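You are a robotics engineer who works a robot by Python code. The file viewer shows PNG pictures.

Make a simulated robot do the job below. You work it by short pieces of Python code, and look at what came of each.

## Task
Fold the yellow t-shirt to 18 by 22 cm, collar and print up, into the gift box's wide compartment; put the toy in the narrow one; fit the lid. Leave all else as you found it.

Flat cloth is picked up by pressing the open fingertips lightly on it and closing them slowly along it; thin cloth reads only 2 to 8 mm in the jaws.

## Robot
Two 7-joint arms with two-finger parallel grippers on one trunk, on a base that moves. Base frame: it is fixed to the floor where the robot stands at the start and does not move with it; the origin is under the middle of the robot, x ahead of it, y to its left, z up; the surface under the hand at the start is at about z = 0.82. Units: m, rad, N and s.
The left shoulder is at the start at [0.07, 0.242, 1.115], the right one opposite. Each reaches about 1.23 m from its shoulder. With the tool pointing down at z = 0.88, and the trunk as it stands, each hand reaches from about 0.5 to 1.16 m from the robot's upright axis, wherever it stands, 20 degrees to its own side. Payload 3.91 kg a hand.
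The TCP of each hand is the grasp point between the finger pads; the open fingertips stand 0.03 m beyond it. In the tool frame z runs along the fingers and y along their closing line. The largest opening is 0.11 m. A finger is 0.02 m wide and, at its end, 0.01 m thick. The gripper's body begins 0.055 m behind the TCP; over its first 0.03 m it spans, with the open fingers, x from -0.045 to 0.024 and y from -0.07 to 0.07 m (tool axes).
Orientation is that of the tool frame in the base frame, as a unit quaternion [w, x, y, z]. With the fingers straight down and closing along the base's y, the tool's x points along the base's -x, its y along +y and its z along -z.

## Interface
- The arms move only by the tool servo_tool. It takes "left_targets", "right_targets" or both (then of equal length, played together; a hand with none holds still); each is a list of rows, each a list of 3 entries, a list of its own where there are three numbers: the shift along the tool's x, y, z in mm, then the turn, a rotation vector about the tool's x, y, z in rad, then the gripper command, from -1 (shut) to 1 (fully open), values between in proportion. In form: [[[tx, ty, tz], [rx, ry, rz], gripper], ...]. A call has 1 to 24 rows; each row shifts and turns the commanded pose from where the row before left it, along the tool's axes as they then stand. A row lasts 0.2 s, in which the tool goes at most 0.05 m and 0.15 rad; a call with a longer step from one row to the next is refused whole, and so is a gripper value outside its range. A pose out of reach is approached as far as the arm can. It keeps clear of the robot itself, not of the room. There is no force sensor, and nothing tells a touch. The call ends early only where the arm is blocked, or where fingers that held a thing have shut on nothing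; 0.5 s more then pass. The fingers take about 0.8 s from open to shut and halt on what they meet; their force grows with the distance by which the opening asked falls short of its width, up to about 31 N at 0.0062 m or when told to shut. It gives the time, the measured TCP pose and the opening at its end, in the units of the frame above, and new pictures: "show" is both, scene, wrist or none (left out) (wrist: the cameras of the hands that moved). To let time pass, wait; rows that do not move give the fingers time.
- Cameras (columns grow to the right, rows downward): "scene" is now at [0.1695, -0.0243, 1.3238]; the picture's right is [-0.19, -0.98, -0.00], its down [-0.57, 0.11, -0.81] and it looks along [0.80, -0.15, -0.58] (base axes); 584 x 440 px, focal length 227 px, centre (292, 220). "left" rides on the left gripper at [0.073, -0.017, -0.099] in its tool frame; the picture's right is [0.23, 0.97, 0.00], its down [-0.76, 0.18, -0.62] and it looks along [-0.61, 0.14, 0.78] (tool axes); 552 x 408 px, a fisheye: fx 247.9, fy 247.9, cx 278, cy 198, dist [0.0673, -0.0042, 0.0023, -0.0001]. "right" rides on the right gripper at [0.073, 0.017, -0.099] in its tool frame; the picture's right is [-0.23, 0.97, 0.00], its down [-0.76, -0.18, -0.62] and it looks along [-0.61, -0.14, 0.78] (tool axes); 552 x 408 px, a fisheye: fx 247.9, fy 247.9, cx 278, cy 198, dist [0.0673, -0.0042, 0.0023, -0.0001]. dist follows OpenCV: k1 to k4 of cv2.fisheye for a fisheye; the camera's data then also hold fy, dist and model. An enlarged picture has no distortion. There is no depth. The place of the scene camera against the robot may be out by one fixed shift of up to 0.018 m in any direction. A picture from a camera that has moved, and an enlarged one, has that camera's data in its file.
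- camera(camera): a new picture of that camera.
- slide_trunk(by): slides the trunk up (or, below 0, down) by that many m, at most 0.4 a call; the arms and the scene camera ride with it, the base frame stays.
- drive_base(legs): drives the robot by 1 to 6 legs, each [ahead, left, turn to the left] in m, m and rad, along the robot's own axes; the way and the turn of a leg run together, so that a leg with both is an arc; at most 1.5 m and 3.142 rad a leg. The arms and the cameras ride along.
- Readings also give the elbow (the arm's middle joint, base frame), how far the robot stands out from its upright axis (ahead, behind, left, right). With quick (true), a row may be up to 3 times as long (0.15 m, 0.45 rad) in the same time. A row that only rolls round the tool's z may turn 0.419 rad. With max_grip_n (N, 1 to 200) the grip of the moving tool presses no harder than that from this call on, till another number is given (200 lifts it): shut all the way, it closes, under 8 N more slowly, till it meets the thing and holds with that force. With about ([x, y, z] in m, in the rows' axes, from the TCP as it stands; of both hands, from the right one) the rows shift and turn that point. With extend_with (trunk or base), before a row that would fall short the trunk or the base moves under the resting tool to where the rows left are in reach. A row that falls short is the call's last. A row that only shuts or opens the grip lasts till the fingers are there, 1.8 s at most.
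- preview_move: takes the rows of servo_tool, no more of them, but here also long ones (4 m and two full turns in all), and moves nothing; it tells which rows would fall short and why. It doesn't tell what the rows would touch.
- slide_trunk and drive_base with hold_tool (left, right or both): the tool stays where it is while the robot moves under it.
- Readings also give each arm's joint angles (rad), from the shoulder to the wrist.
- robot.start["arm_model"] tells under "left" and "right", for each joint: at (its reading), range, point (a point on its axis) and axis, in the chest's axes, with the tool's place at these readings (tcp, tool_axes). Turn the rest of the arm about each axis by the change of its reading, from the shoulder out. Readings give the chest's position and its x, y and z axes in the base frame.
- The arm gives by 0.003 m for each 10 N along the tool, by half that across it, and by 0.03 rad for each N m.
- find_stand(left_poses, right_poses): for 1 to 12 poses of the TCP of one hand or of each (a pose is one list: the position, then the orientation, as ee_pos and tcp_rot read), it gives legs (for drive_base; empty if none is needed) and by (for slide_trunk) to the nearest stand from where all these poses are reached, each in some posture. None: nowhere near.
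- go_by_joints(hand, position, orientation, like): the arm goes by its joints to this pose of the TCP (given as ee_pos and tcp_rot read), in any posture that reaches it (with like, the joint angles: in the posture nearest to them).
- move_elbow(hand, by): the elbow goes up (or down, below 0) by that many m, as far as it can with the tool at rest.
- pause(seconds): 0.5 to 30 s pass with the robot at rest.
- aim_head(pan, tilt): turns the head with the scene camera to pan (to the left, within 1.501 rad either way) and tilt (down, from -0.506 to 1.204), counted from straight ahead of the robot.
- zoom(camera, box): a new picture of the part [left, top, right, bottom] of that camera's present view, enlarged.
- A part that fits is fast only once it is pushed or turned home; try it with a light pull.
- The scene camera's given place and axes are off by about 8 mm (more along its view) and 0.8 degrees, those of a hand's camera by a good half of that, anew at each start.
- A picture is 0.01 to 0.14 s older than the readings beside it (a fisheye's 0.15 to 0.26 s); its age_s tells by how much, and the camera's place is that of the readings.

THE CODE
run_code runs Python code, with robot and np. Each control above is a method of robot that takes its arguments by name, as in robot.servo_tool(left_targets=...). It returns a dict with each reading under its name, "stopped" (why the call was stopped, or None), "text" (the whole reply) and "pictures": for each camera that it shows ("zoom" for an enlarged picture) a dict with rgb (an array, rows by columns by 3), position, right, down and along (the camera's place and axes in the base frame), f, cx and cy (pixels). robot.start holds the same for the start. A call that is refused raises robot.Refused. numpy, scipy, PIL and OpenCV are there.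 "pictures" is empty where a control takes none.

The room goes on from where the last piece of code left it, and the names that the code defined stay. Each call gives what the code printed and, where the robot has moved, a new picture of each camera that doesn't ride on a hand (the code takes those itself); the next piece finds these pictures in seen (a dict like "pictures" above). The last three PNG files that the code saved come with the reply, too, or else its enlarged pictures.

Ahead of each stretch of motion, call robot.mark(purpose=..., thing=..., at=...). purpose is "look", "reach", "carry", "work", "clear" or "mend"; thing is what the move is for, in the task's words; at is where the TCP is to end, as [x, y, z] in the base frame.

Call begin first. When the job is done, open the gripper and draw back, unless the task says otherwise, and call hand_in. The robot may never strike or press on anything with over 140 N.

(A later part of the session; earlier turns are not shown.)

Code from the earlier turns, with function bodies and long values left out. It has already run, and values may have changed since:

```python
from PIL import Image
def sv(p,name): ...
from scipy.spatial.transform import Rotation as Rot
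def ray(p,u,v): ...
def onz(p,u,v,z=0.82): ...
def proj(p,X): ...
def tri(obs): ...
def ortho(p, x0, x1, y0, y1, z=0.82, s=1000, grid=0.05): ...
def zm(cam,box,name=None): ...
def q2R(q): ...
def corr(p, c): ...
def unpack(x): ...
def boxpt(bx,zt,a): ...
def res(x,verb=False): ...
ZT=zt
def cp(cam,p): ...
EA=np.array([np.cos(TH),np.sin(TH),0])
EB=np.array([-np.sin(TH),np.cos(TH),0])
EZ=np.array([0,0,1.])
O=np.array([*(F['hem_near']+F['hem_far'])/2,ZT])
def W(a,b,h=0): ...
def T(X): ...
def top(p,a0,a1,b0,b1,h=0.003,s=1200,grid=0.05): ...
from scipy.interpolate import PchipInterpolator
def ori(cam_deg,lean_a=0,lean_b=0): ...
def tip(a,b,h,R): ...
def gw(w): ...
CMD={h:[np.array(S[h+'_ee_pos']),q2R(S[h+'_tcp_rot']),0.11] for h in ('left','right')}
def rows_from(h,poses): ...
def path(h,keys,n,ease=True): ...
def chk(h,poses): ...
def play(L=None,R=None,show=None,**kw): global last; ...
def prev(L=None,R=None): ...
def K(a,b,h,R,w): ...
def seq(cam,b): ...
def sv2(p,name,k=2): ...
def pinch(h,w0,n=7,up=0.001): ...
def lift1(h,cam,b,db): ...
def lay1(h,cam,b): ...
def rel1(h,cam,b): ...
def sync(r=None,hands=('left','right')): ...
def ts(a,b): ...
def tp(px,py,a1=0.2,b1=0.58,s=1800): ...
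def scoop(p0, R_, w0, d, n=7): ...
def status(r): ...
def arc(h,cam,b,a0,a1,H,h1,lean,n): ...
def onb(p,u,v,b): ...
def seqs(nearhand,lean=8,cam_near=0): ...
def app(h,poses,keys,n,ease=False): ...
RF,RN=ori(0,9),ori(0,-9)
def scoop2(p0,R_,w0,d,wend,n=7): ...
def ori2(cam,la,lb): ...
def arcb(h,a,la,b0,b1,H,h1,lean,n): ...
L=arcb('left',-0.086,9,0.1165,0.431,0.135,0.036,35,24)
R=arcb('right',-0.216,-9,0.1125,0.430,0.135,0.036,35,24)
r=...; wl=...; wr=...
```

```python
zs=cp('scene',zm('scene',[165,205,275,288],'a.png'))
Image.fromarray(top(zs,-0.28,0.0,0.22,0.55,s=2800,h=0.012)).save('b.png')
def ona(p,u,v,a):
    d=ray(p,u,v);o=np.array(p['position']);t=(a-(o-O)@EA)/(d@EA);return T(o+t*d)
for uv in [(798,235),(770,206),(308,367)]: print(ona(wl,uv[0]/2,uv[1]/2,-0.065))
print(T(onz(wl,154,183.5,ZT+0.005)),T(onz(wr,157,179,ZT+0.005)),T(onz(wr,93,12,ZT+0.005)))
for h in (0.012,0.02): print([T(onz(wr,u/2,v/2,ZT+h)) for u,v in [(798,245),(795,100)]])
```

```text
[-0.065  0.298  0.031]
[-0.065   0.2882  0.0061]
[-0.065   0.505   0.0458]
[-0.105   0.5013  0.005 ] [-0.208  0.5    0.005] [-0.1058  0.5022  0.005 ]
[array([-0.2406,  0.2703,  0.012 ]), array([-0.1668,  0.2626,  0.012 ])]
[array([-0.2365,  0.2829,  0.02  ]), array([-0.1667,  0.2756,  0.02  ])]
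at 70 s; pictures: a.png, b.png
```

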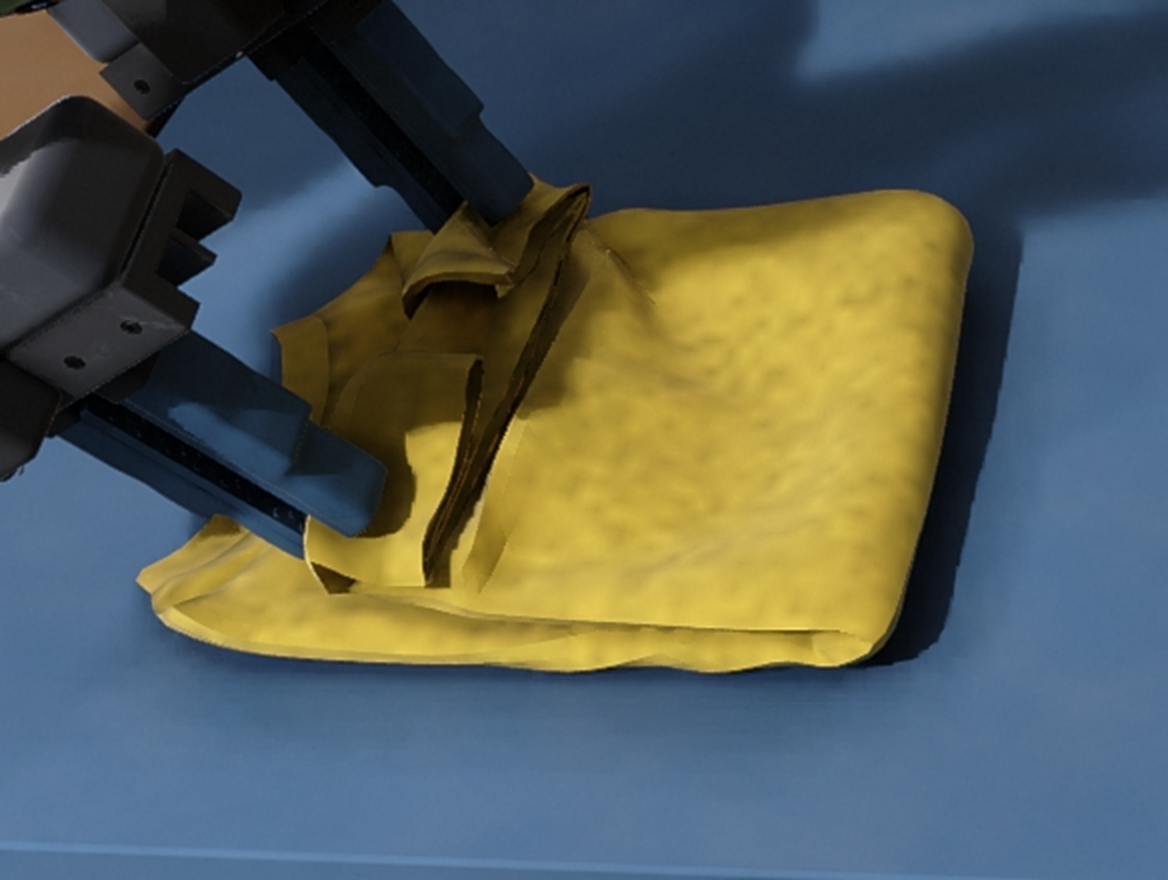

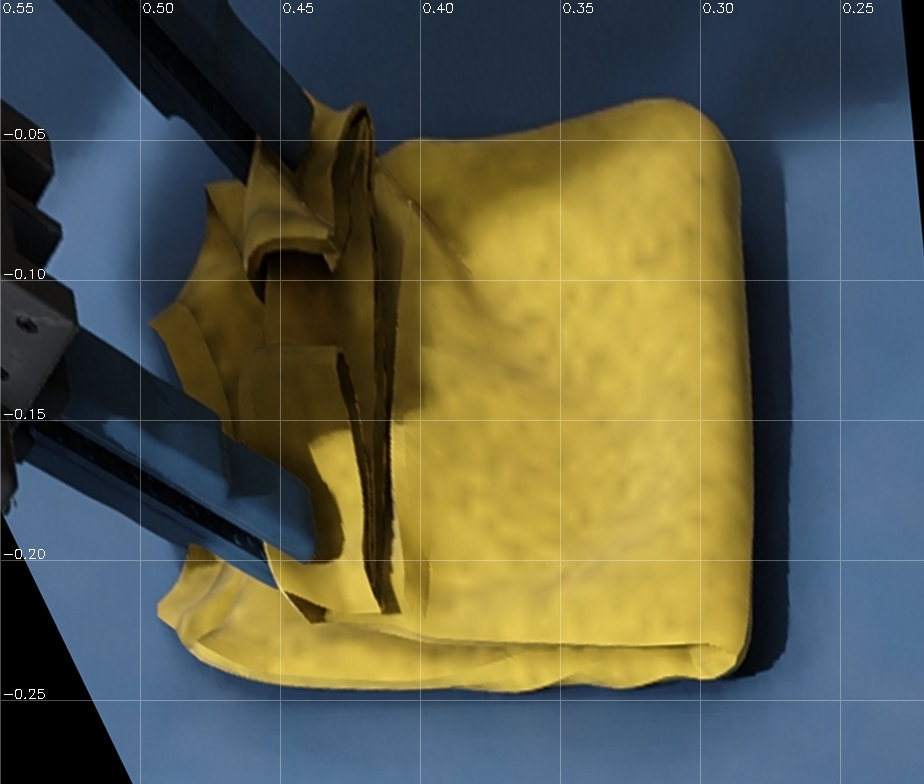

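```python
robot.mark(purpose='clear',thing='yellow t-shirt',at=list(map(float,W(-0.216,0.48,0.11))))
def rel3(h,a,la): return path(h,[(0.45,(a,0.438,0.040),ori2(0,la,35),0.034),(0.75,(a,0.465,0.066),ori2(0,la,32),0.04),(1,(a,0.468,0.10),ori2(0,la,24),0.045)],10,ease=False)
L=rel3('left',-0.086,9);R=rel3('right',-0.216,-9)
r=prev(L,R)
if r.get('every row is in reach') is not None:
    r=play(L,R)
    robot.mark(purpose='reach',thing='yellow t-shirt',at=list(map(float,W(-0.216,0.295,0.04))))
    def ap(h,a,la): return path(h,[(0.55,(a,0.36,0.10),ori2(0,la,2),0.05),(1,(a,0.295,0.06),ori2(0,la,-10),0.055)],11)
    L=ap('left',-0.087,9);R=ap('right',-0.216,-9)
    r=prev(L,R)
    r=play(L,R,show='wrist')
    wl,wr=cp('left',r['pictures']['left']),cp('right',r['pictures']['right'])
    sv2(wl,'a.png');sv2(wr,'b.png')
    zs=cp('scene',zm('scene',[165,195,290,289],'c.png'))
```

```text
every row is in reach
left tip [-0.0871  0.4689  0.1   ] err mm [-1.1  1.  -0.1] rot err 0.004 w 0.0435 q [1.339, 0.745, -1.21, 1.611, -1.307, 1.656, 0.623]
right tip [-0.217   0.4685  0.1017] err mm [-0.9  0.4  1.7] rot err 0.008 w 0.0459 q [1.881, -0.044, -1.883, 1.566, -1.34, 1.689, 1.705]
t 73.0 stopped None chest [0.0122, 0.0043, 1.1145]
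every row is in reach
left tip [-0.0875  0.2943  0.0613] err mm [-0.4 -0.5  1.3] rot err 0.006 w 0.0556 q [1.585, 0.407, -1.611, 1.646, -1.522, 1.761, 1.035]
right tip [-0.2169  0.2945  0.0617] err mm [-0.9 -0.6  1.7] rot err 0.004 w 0.0548 q [1.812, 0.518, -1.857, 2.126, -1.691, 1.19, 1.864]
t 76.2 stopped None chest [0.0121, -0.0005, 1.114]
at 76 s; pictures: scene, a.png, b.png, c.png
```

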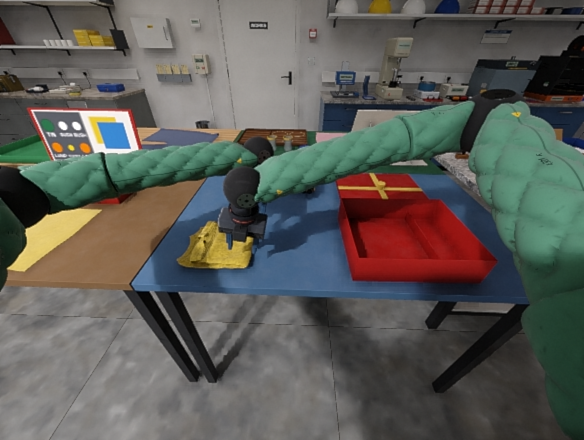

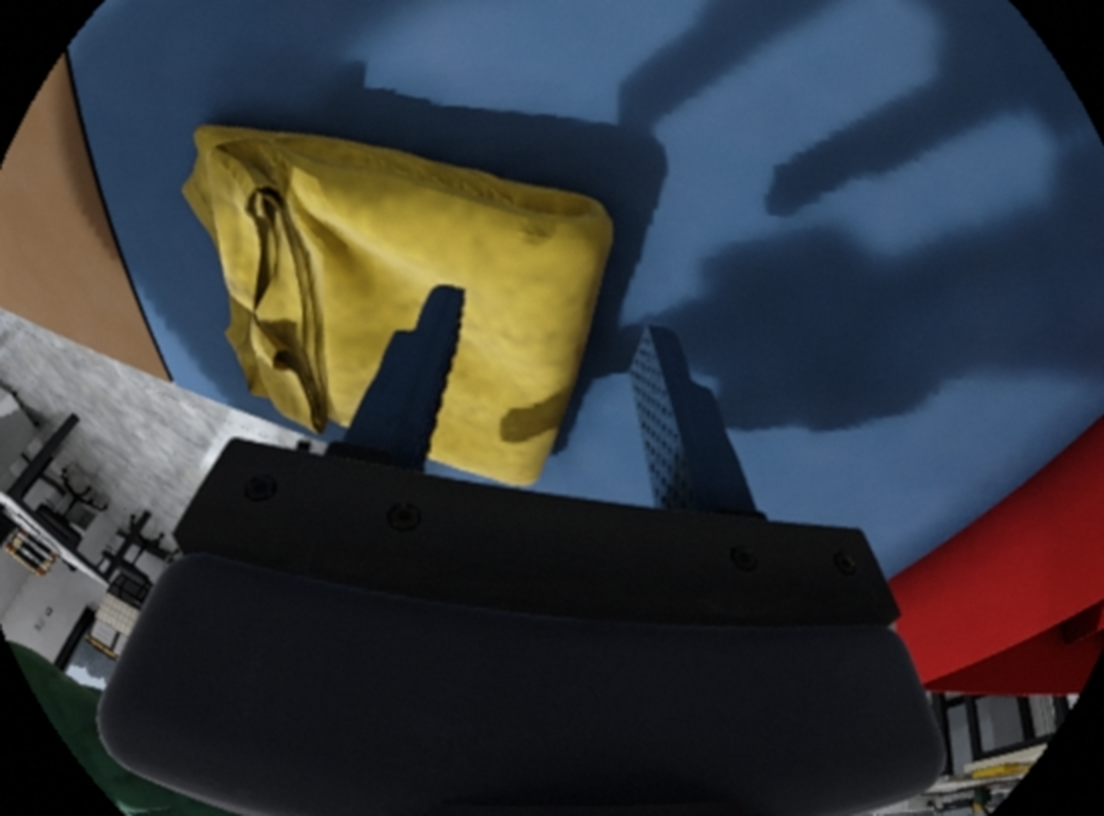

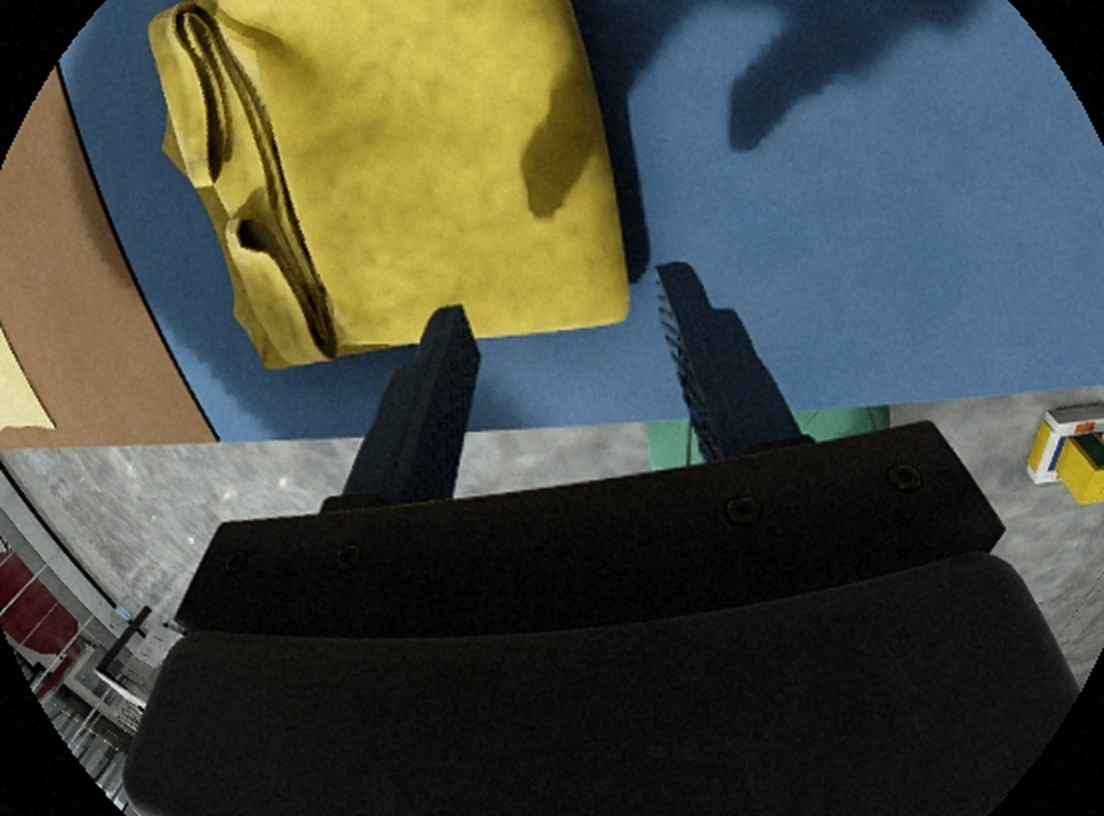

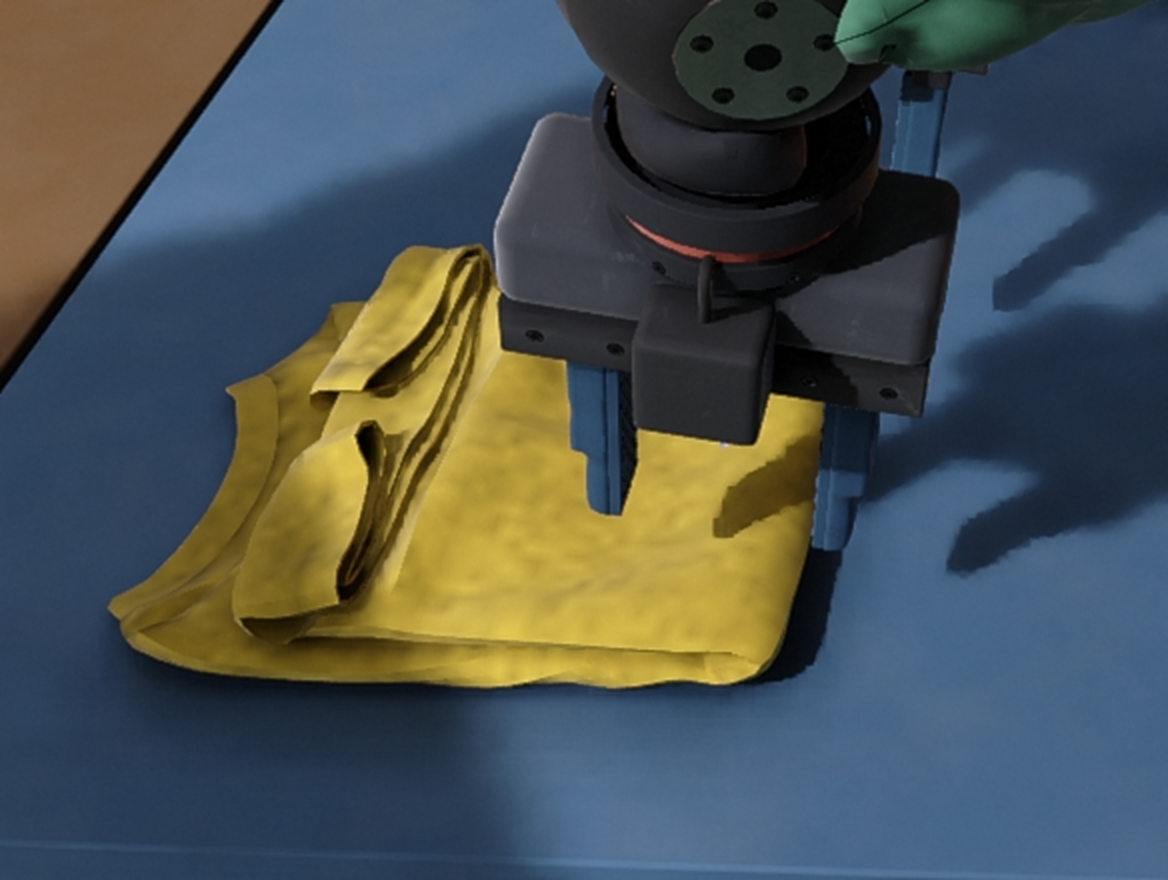

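```python
RF2,RN2=ori2(0,9,-10),ori2(0,-9,-10)
L=path('left',[(0.6,(-0.087,0.291,0.022),RF2,0.05),(1,(-0.087,0.291,0.007),RF2,0.05)],6)
R=path('right',[(0.6,(-0.216,0.288,0.022),RN2,0.05),(1,(-0.216,0.288,0.007),RN2,0.05)],6)
r=play(L,R,show='wrist')
sv2(r['pictures']['left'],'a.png');sv2(r['pictures']['right'],'b.png')
zs=cp('scene',zm('scene',[165,195,290,289],'c.png'))
```

```text
left tip [-0.0878  0.2908  0.0087] err mm [-0.8 -0.2  1.7] rot err 0.002 w 0.0497 q [1.534, 0.396, -1.641, 1.637, -1.574, 1.716, 1.038]
right tip [-0.2169  0.288   0.0089] err mm [-0.8 -0.1  1.9] rot err 0.007 w 0.0489 q [1.756, 0.518, -1.908, 2.124, -1.777, 1.15, 1.885]
t 77.8 stopped None chest [0.0119, -0.0005, 1.1134]
at 78 s; pictures: scene, a.png, b.png, c.png
```

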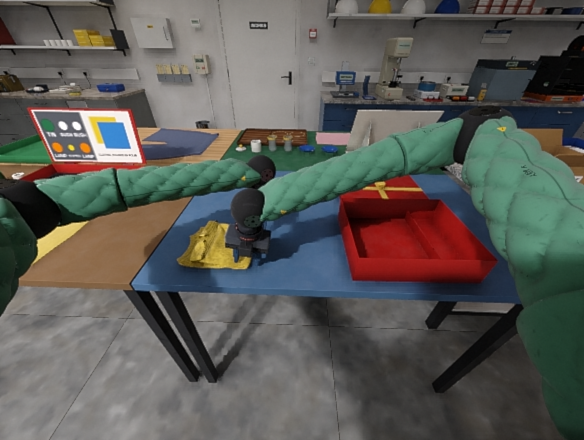

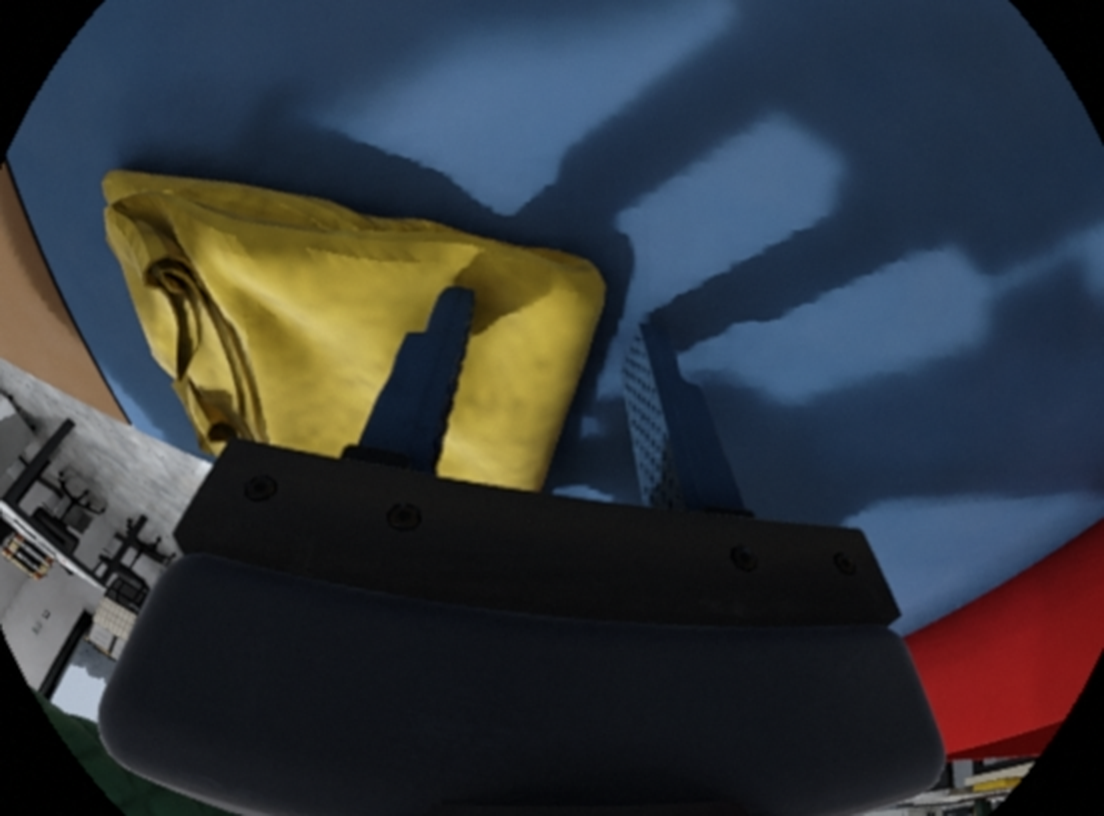

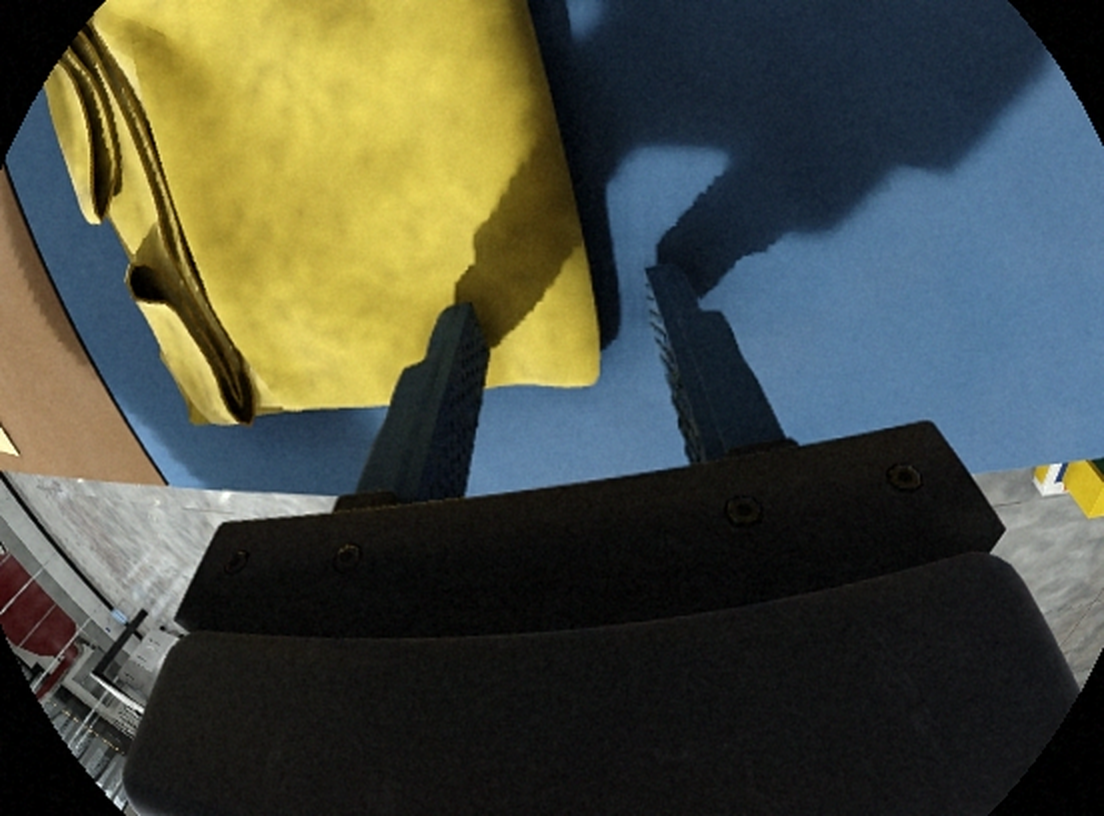

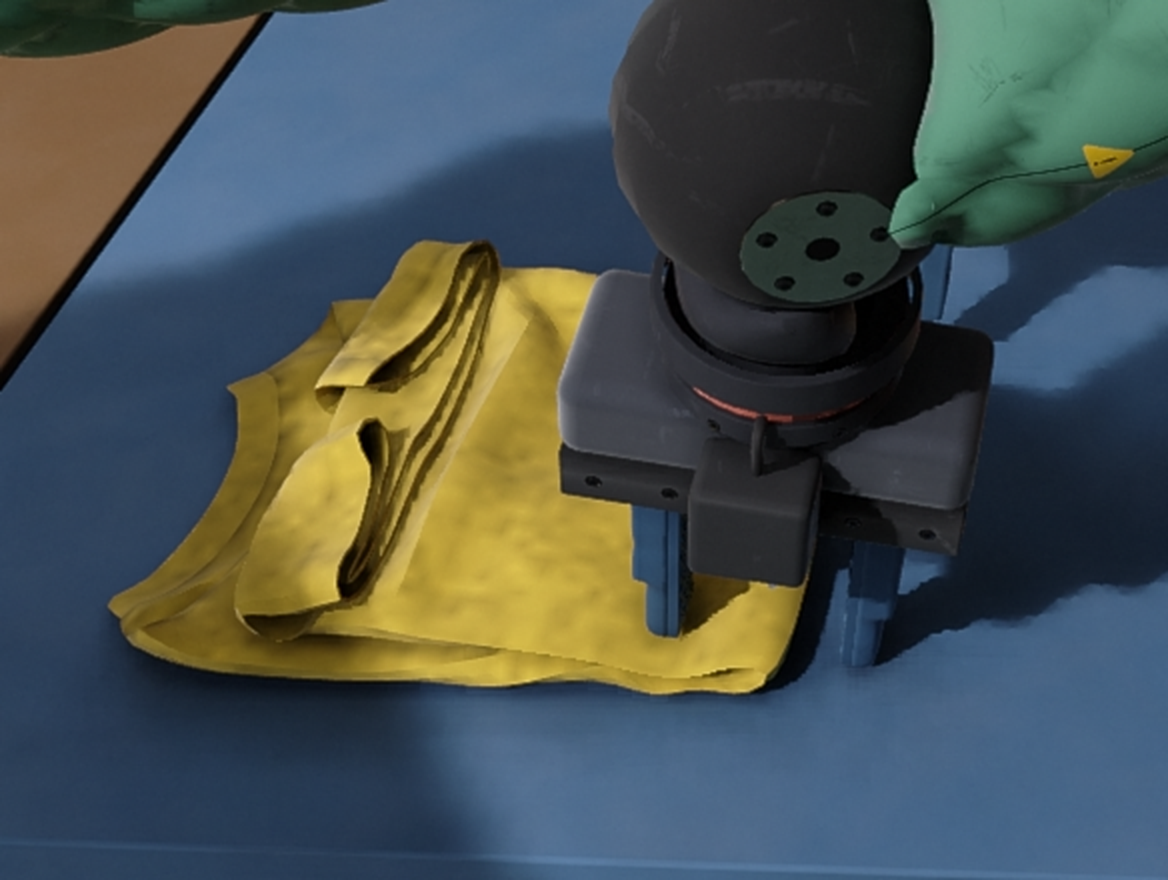

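```python
r=play(scoop2(CMD['left'][0]-EZ*0.001,RF2,0.05,EB,0.011,n=9),scoop2(CMD['right'][0]-EZ*0.0015,RN2,0.05,EB,0.011,n=9),show='wrist')
sv2(r['pictures']['left'],'a.png');sv2(r['pictures']['right'],'b.png')
zs=cp('scene',zm('scene',[165,195,290,289],'c.png'))
```

```text
left tip [-0.0873  0.3099  0.0095] err mm [-0.3 -0.6  3.5] rot err 0.004 w 0.0078 q [1.536, 0.422, -1.642, 1.641, -1.578, 1.717, 1.011]
right tip [-0.2179  0.3079  0.0098] err mm [-1.9  0.3  4.3] rot err 0.003 w 0.0078 q [1.747, 0.482, -1.894, 2.098, -1.775, 1.157, 1.897]
t 80.4 stopped None chest [0.0109, -0.0006, 1.1134]
at 81 s; pictures: scene, a.png, b.png, c.png
```

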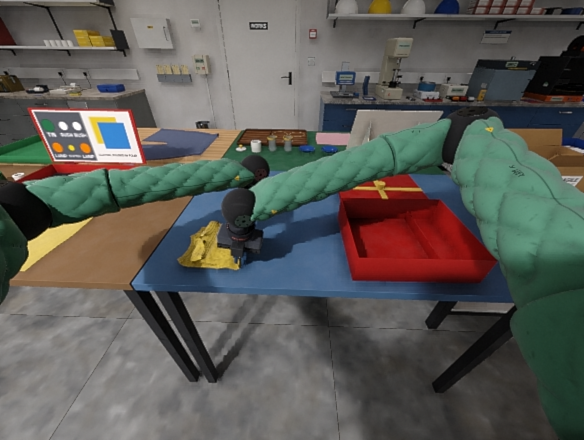

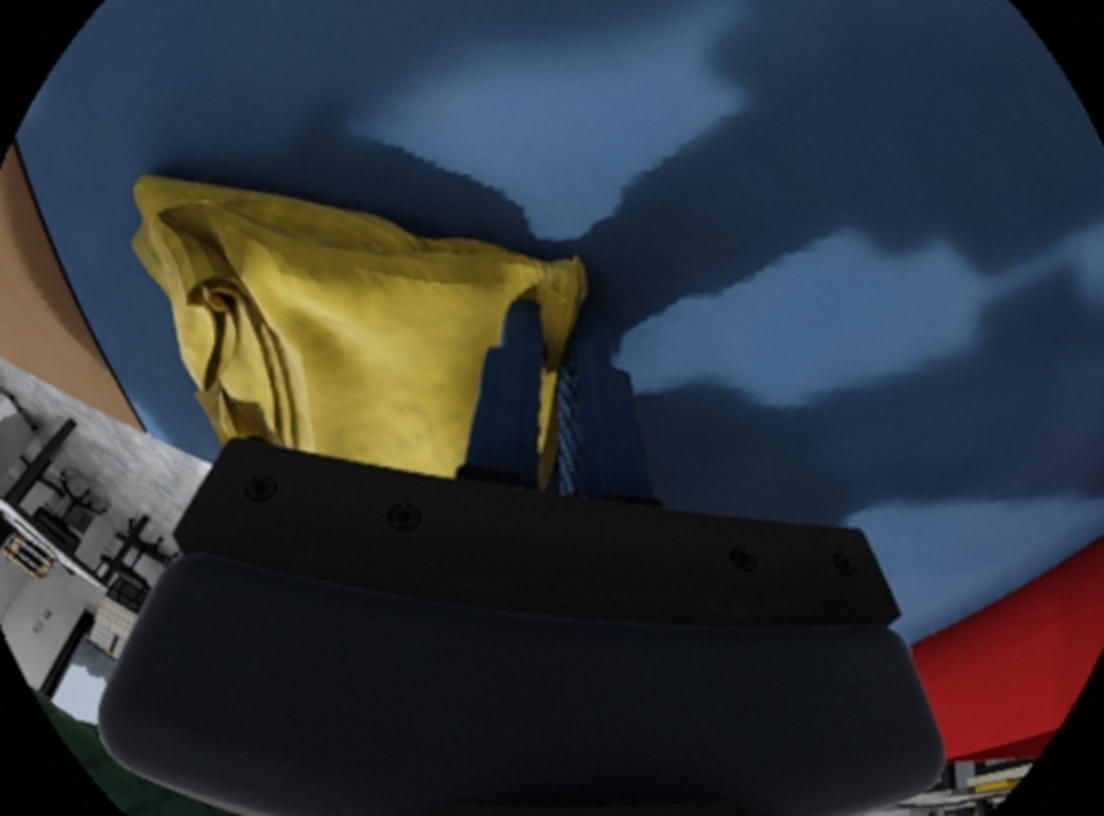

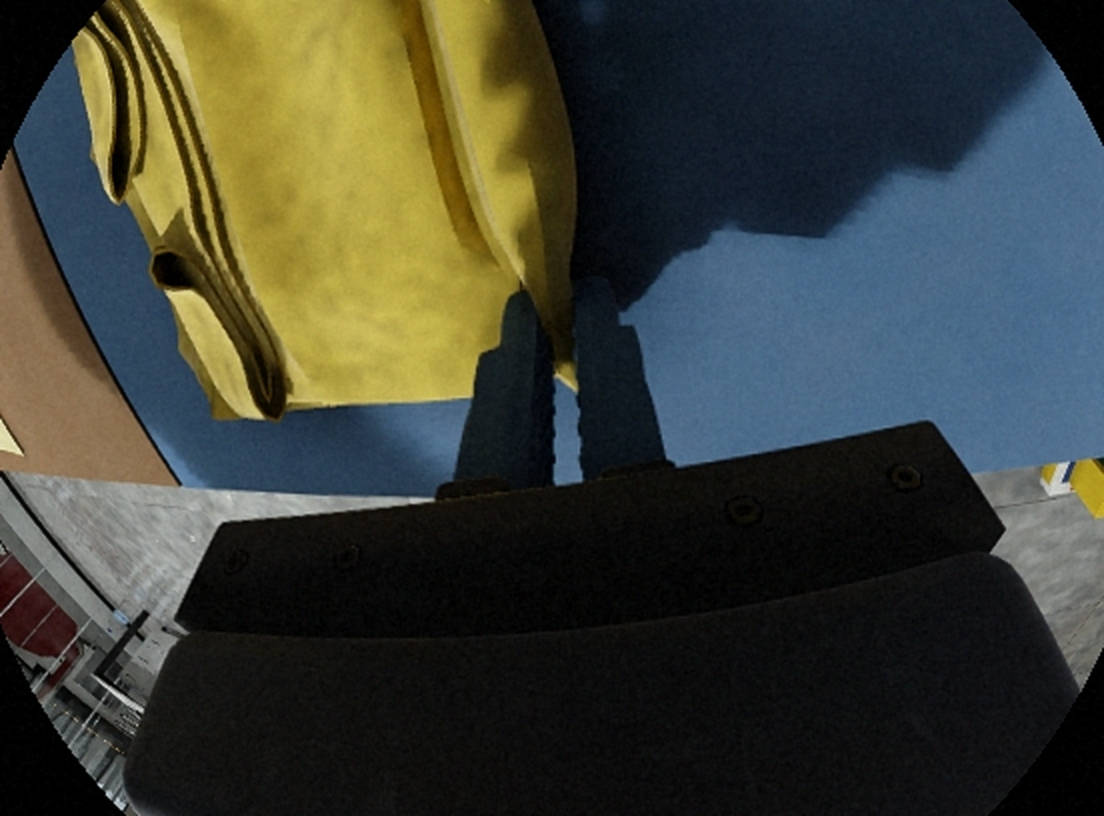

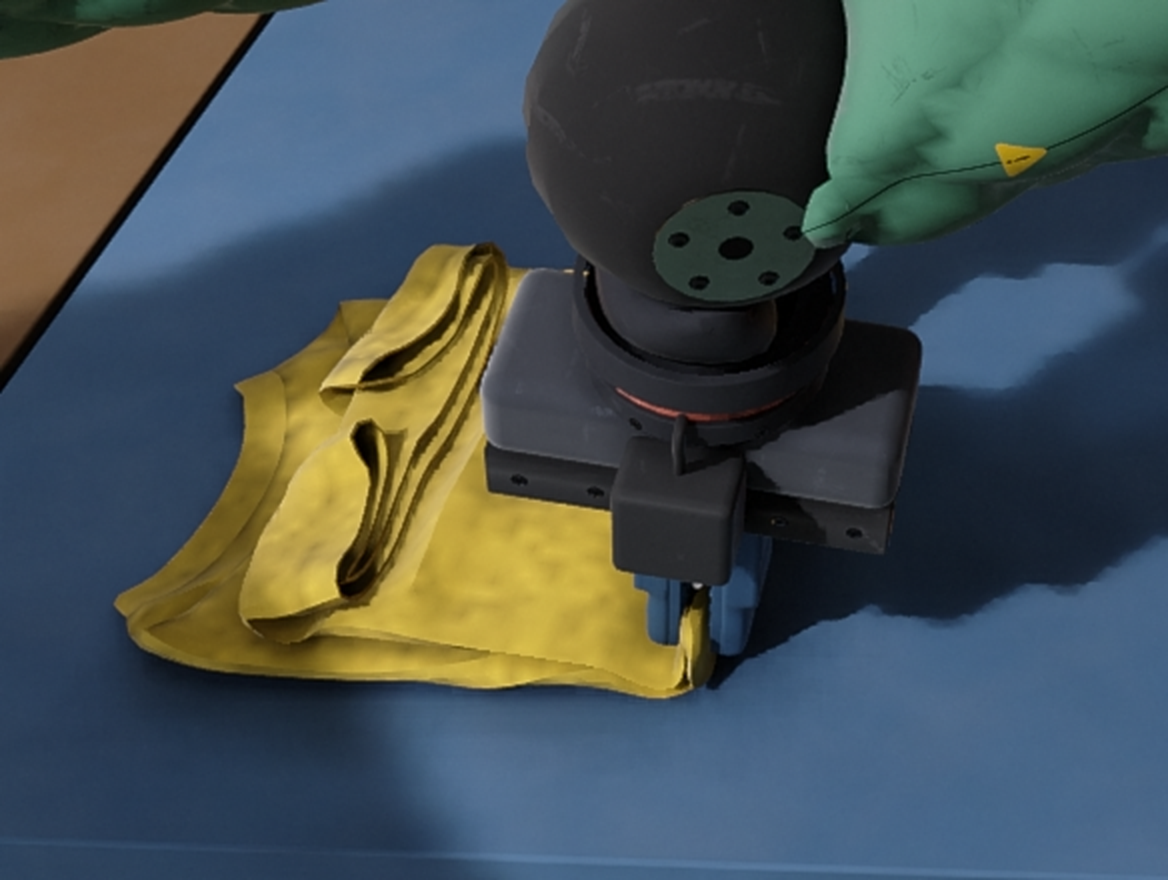

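```python
robot.mark(purpose='carry',thing='yellow t-shirt',at=list(map(float,W(-0.215,-0.2,0.06))))
def lf(h,a,la,b): return path(h,[(0.3,(a,b+0.008,0.08),ori2(0,la,-6),0),(0.7,(a+0.003,0.315,0.19),ori2(0,la,0),0),(1,(a+0.015,0.28,0.27),ori2(0,la,0),0)],16)
L=lf('left',-0.087,9,0.310);R=lf('right',-0.217,-9,0.308)
r=prev(L,R)
if r.get('every row is in reach') is not None:
    r=play(L,R,show='wrist')
    sv2(r['pictures']['left'],'a.png');sv2(r['pictures']['right'],'b.png')
    zs=cp('scene',zm('scene',[150,110,350,260],'c.png'))
```

```text
every row is in reach
left tip [-0.0731  0.2813  0.2713] err mm [-1.2  1.2  1.4] rot err 0.002 w 0.0073 q [1.833, 0.403, -1.559, 1.548, -1.215, 1.778, 0.956]
right tip [-0.2033  0.2805  0.2719] err mm [-1.2  0.4  2. ] rot err 0.004 w 0.0073 q [2.047, 0.494, -1.7, 1.993, -1.314, 1.513, 1.688]
t 84.3 stopped None chest [0.0118, -0.0002, 1.1143]
at 85 s; pictures: scene, a.png, b.png, c.png
```

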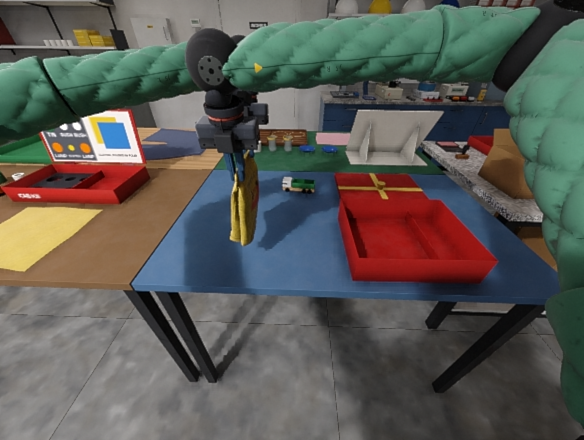

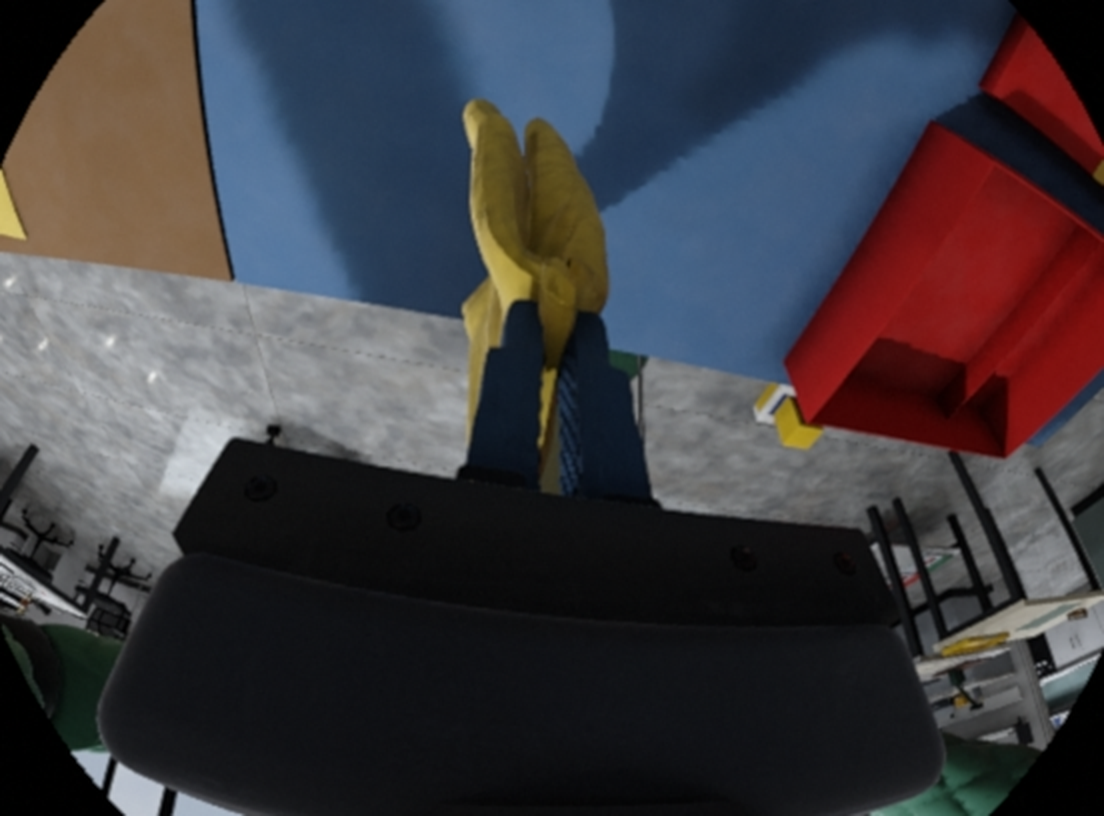

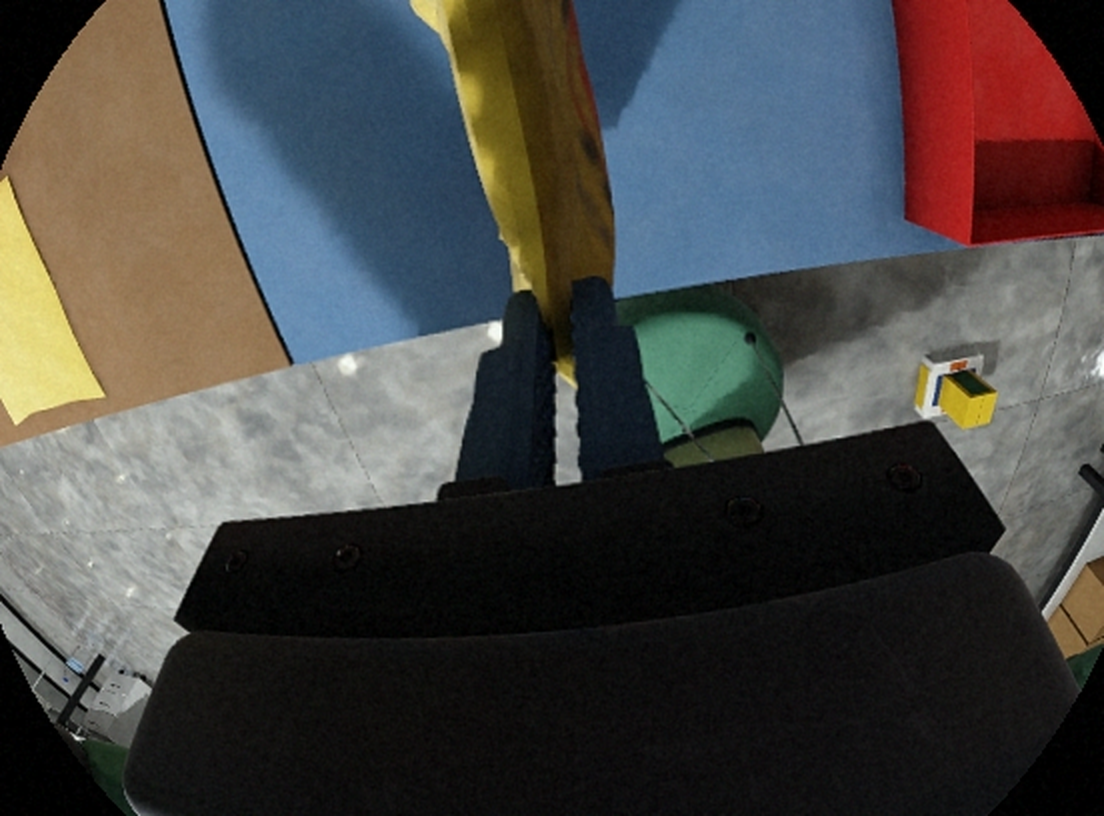

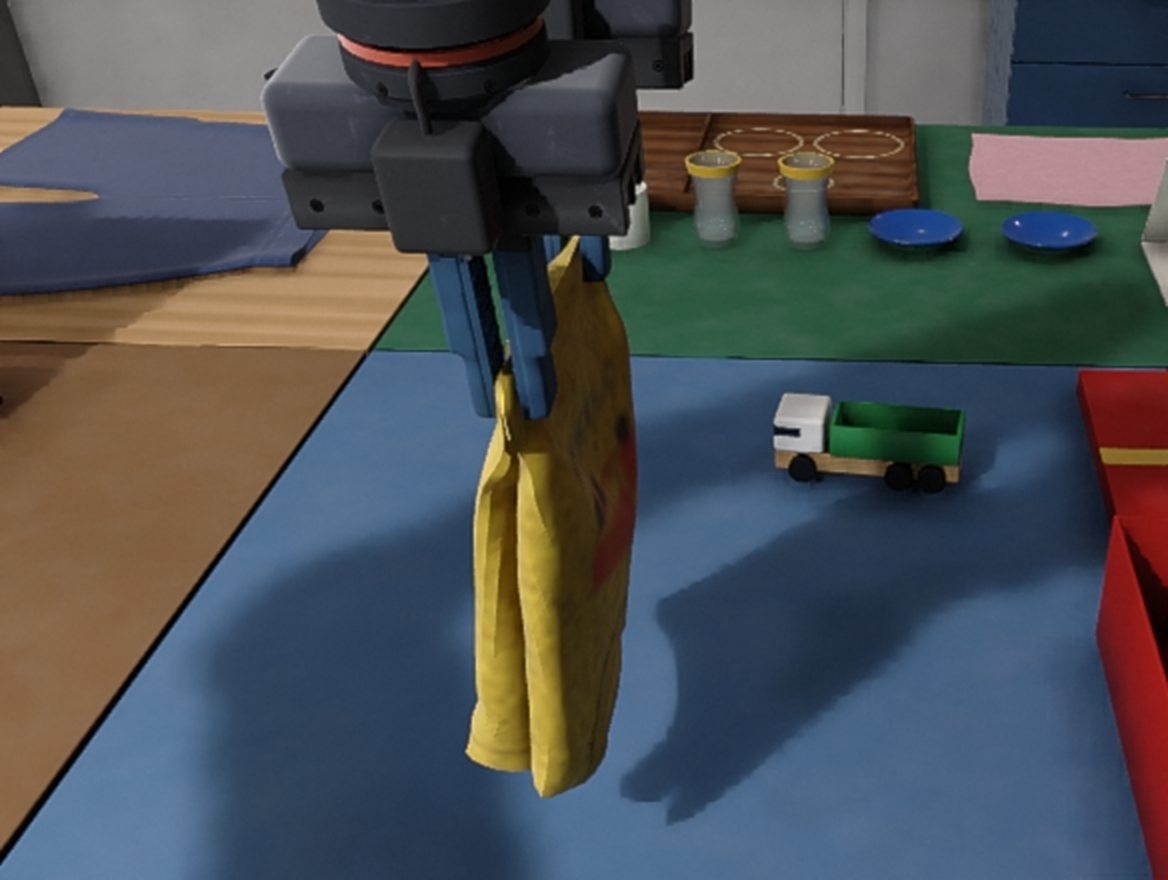

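```python
def pair(ca,cb,h,yaw,fl=0,lean=9,sp=0.13):
    """left and right fingertip place and orientation; yaw 0: left hand far; fl: lean along the laying direction"""
    Z=Rot.from_rotvec(np.radians(yaw)*EZ).as_matrix();t=np.radians(yaw);d=np.array([np.cos(t),np.sin(t)])*sp/2
    return ((ca+d[0],cb+d[1],h),Z@ori2(0,lean,fl)),((ca-d[0],cb-d[1],h),Z@ori2(0,-lean,fl))
def pairpath(keys,n,w=0,ease=True):
    ks=np.array(keys,float);u=np.arange(1,n+1)/n
    if ease: u=0.35*u+0.65*(0.5-0.5*np.cos(np.pi*u))
    V=PchipInterpolator(ks[:,0],ks[:,1:])(np.clip(u,0,1));L=[];R=[]
    for v in V:
        l,r_=pair(*v);L.append(K(*l[0],l[1],w));R.append(K(*r_[0],r_[1],w))
    return L,R
L,R=pairpath([(0,-0.137,0.279,0.27,0,0),(0.3,-0.095,0.155,0.318,27,0),(0.75,-0.025,-0.06,0.322,72,0),(1,-0.006,-0.135,0.305,90.5,0)],24)
print(chk('left',L),chk('right',R))
r=prev(L,R)
if r.get('every row is in reach') is not None:
    r=play(L,R,show='wrist')
    wl,wr=cp('left',r['pictures']['left']),cp('right',r['pictures']['right'])
    sv2(wl,'a.png');sv2(wr,'b.png')
    zs=cp('scene',zm('scene',[290,100,530,290],'c.png'))
```

```text
(np.float64(25.057717633511956), np.float64(0.10513970358807345)) (np.float64(37.9259408203358), np.float64(0.10513970358807345))
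every row is in reach
left tip [-0.0074 -0.0691  0.3066] err mm [-0.8  0.9  1.6] rot err 0.004 w 0.0073 q [1.96, -0.133, -1.658, 1.112, -1.087, 1.478, 2.595]
right tip [-0.0071 -0.2001  0.3062] err mm [-1.6 -0.   1.3] rot err 0.005 w 0.0073 q [1.927, 1.194, -1.574, 1.703, -1.283, 1.766, -0.791]
t 90.7 stopped None chest [0.0108, -0.0067, 1.1138]
at 91 s; pictures: scene, a.png, b.png, c.png
```

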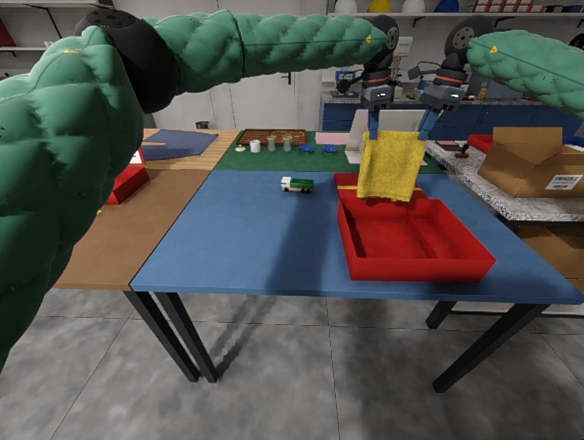

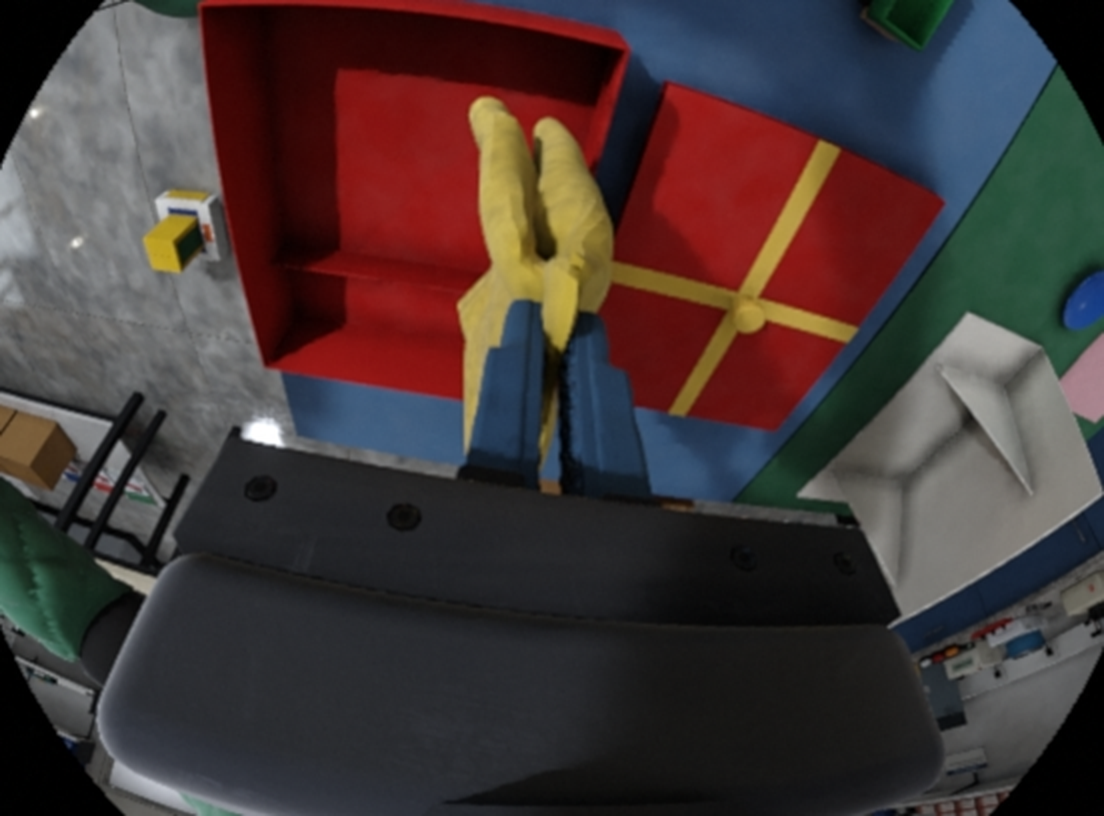

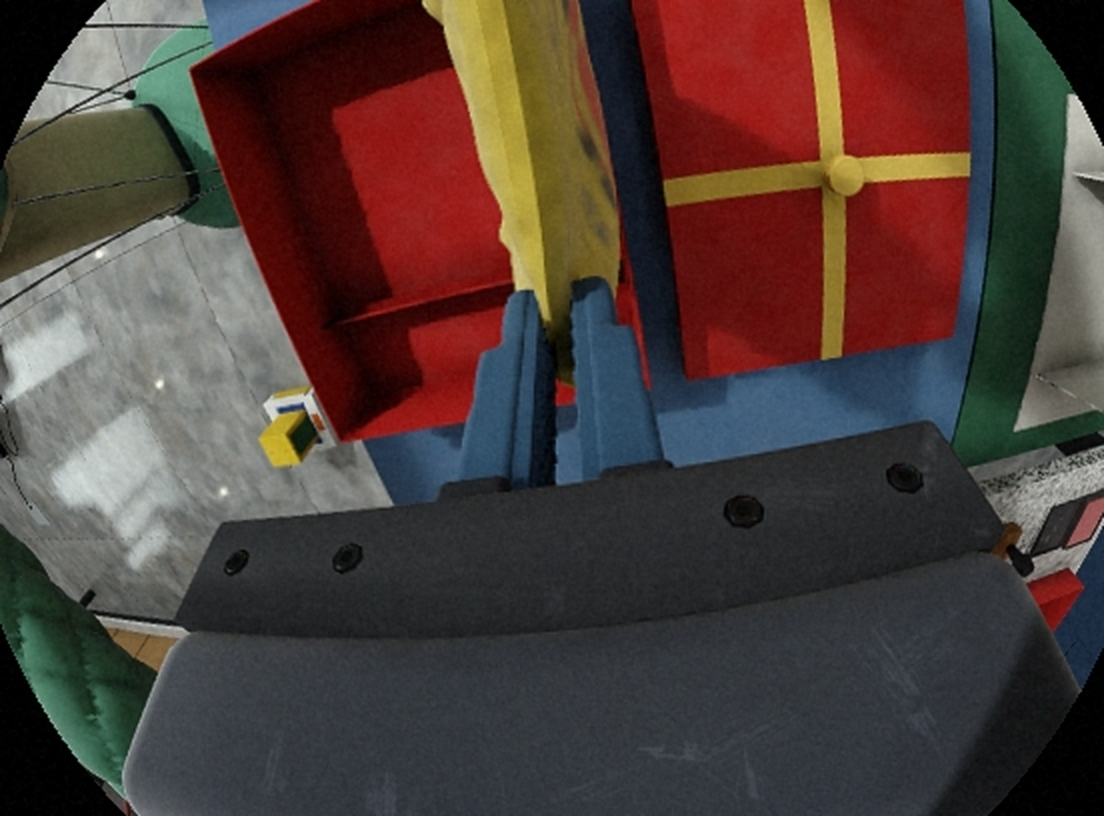

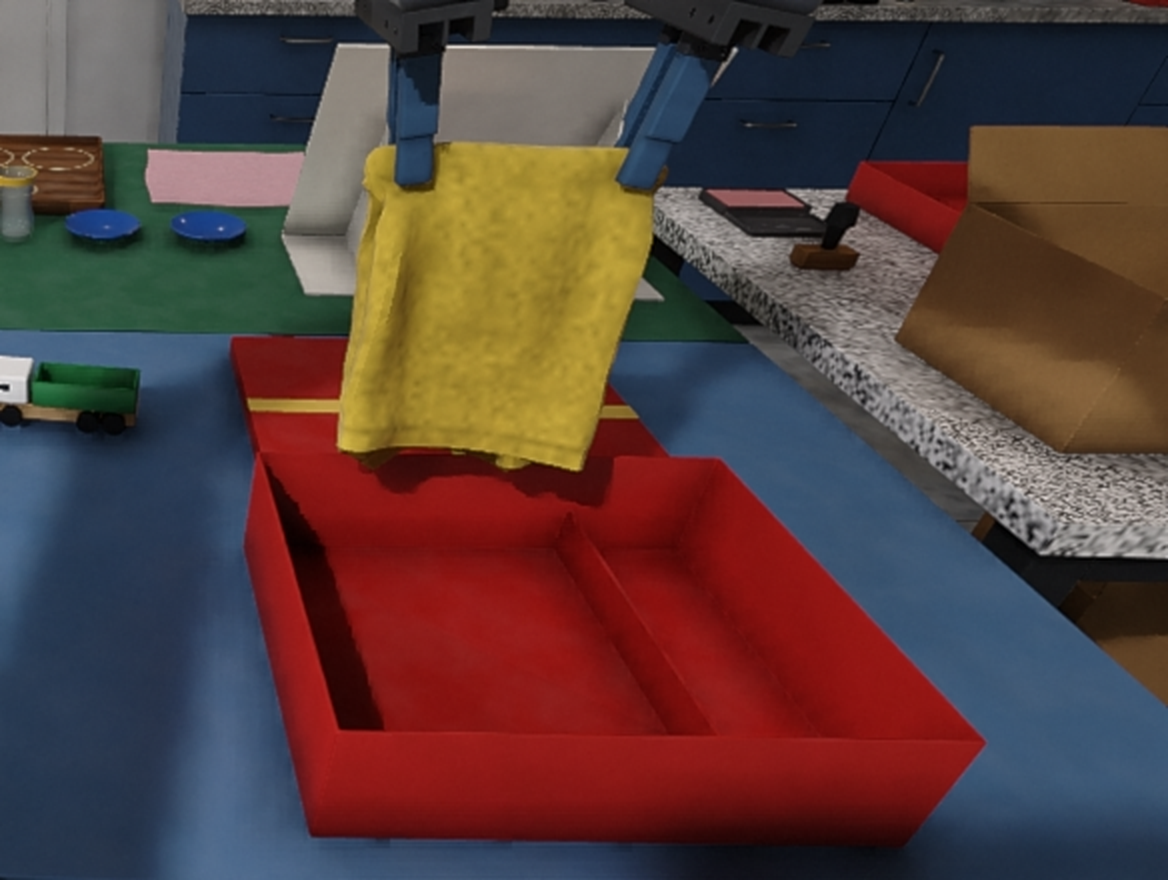

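```python
lidL,lidR,lidS=wl,wr,zs
for o in ([(wl,243.5,51),(zs,170.5,223.5)],[(wl,274,61),(zs,184,233.5)],[(wl,230,152),(zs,290,235)]):
    X,e=tri(o);print(T(X),np.round(e,4))
print(ona(zs,290,235,-0.025),ona(zs,255,235,0.0))
lidLz=cp('left',zm('left',[290,20,490,230],'a.png'))
lidRz=cp('right',zm('right',[300,0,500,200],'b.png'))
p1=zm('scene',[345,150,435,218],'c.png')
```

```text
[-0.0549 -0.049   0.1425] [0.0018 0.0018]
[-0.0205 -0.0731  0.1042] [0.0068 0.0068]
[-0.0549 -0.2094  0.1268] [0.0016 0.0016]
[-0.025  -0.2278  0.1092] [ 0.     -0.1913  0.0924]
at 91 s; pictures: a.png, b.png, c.png
```

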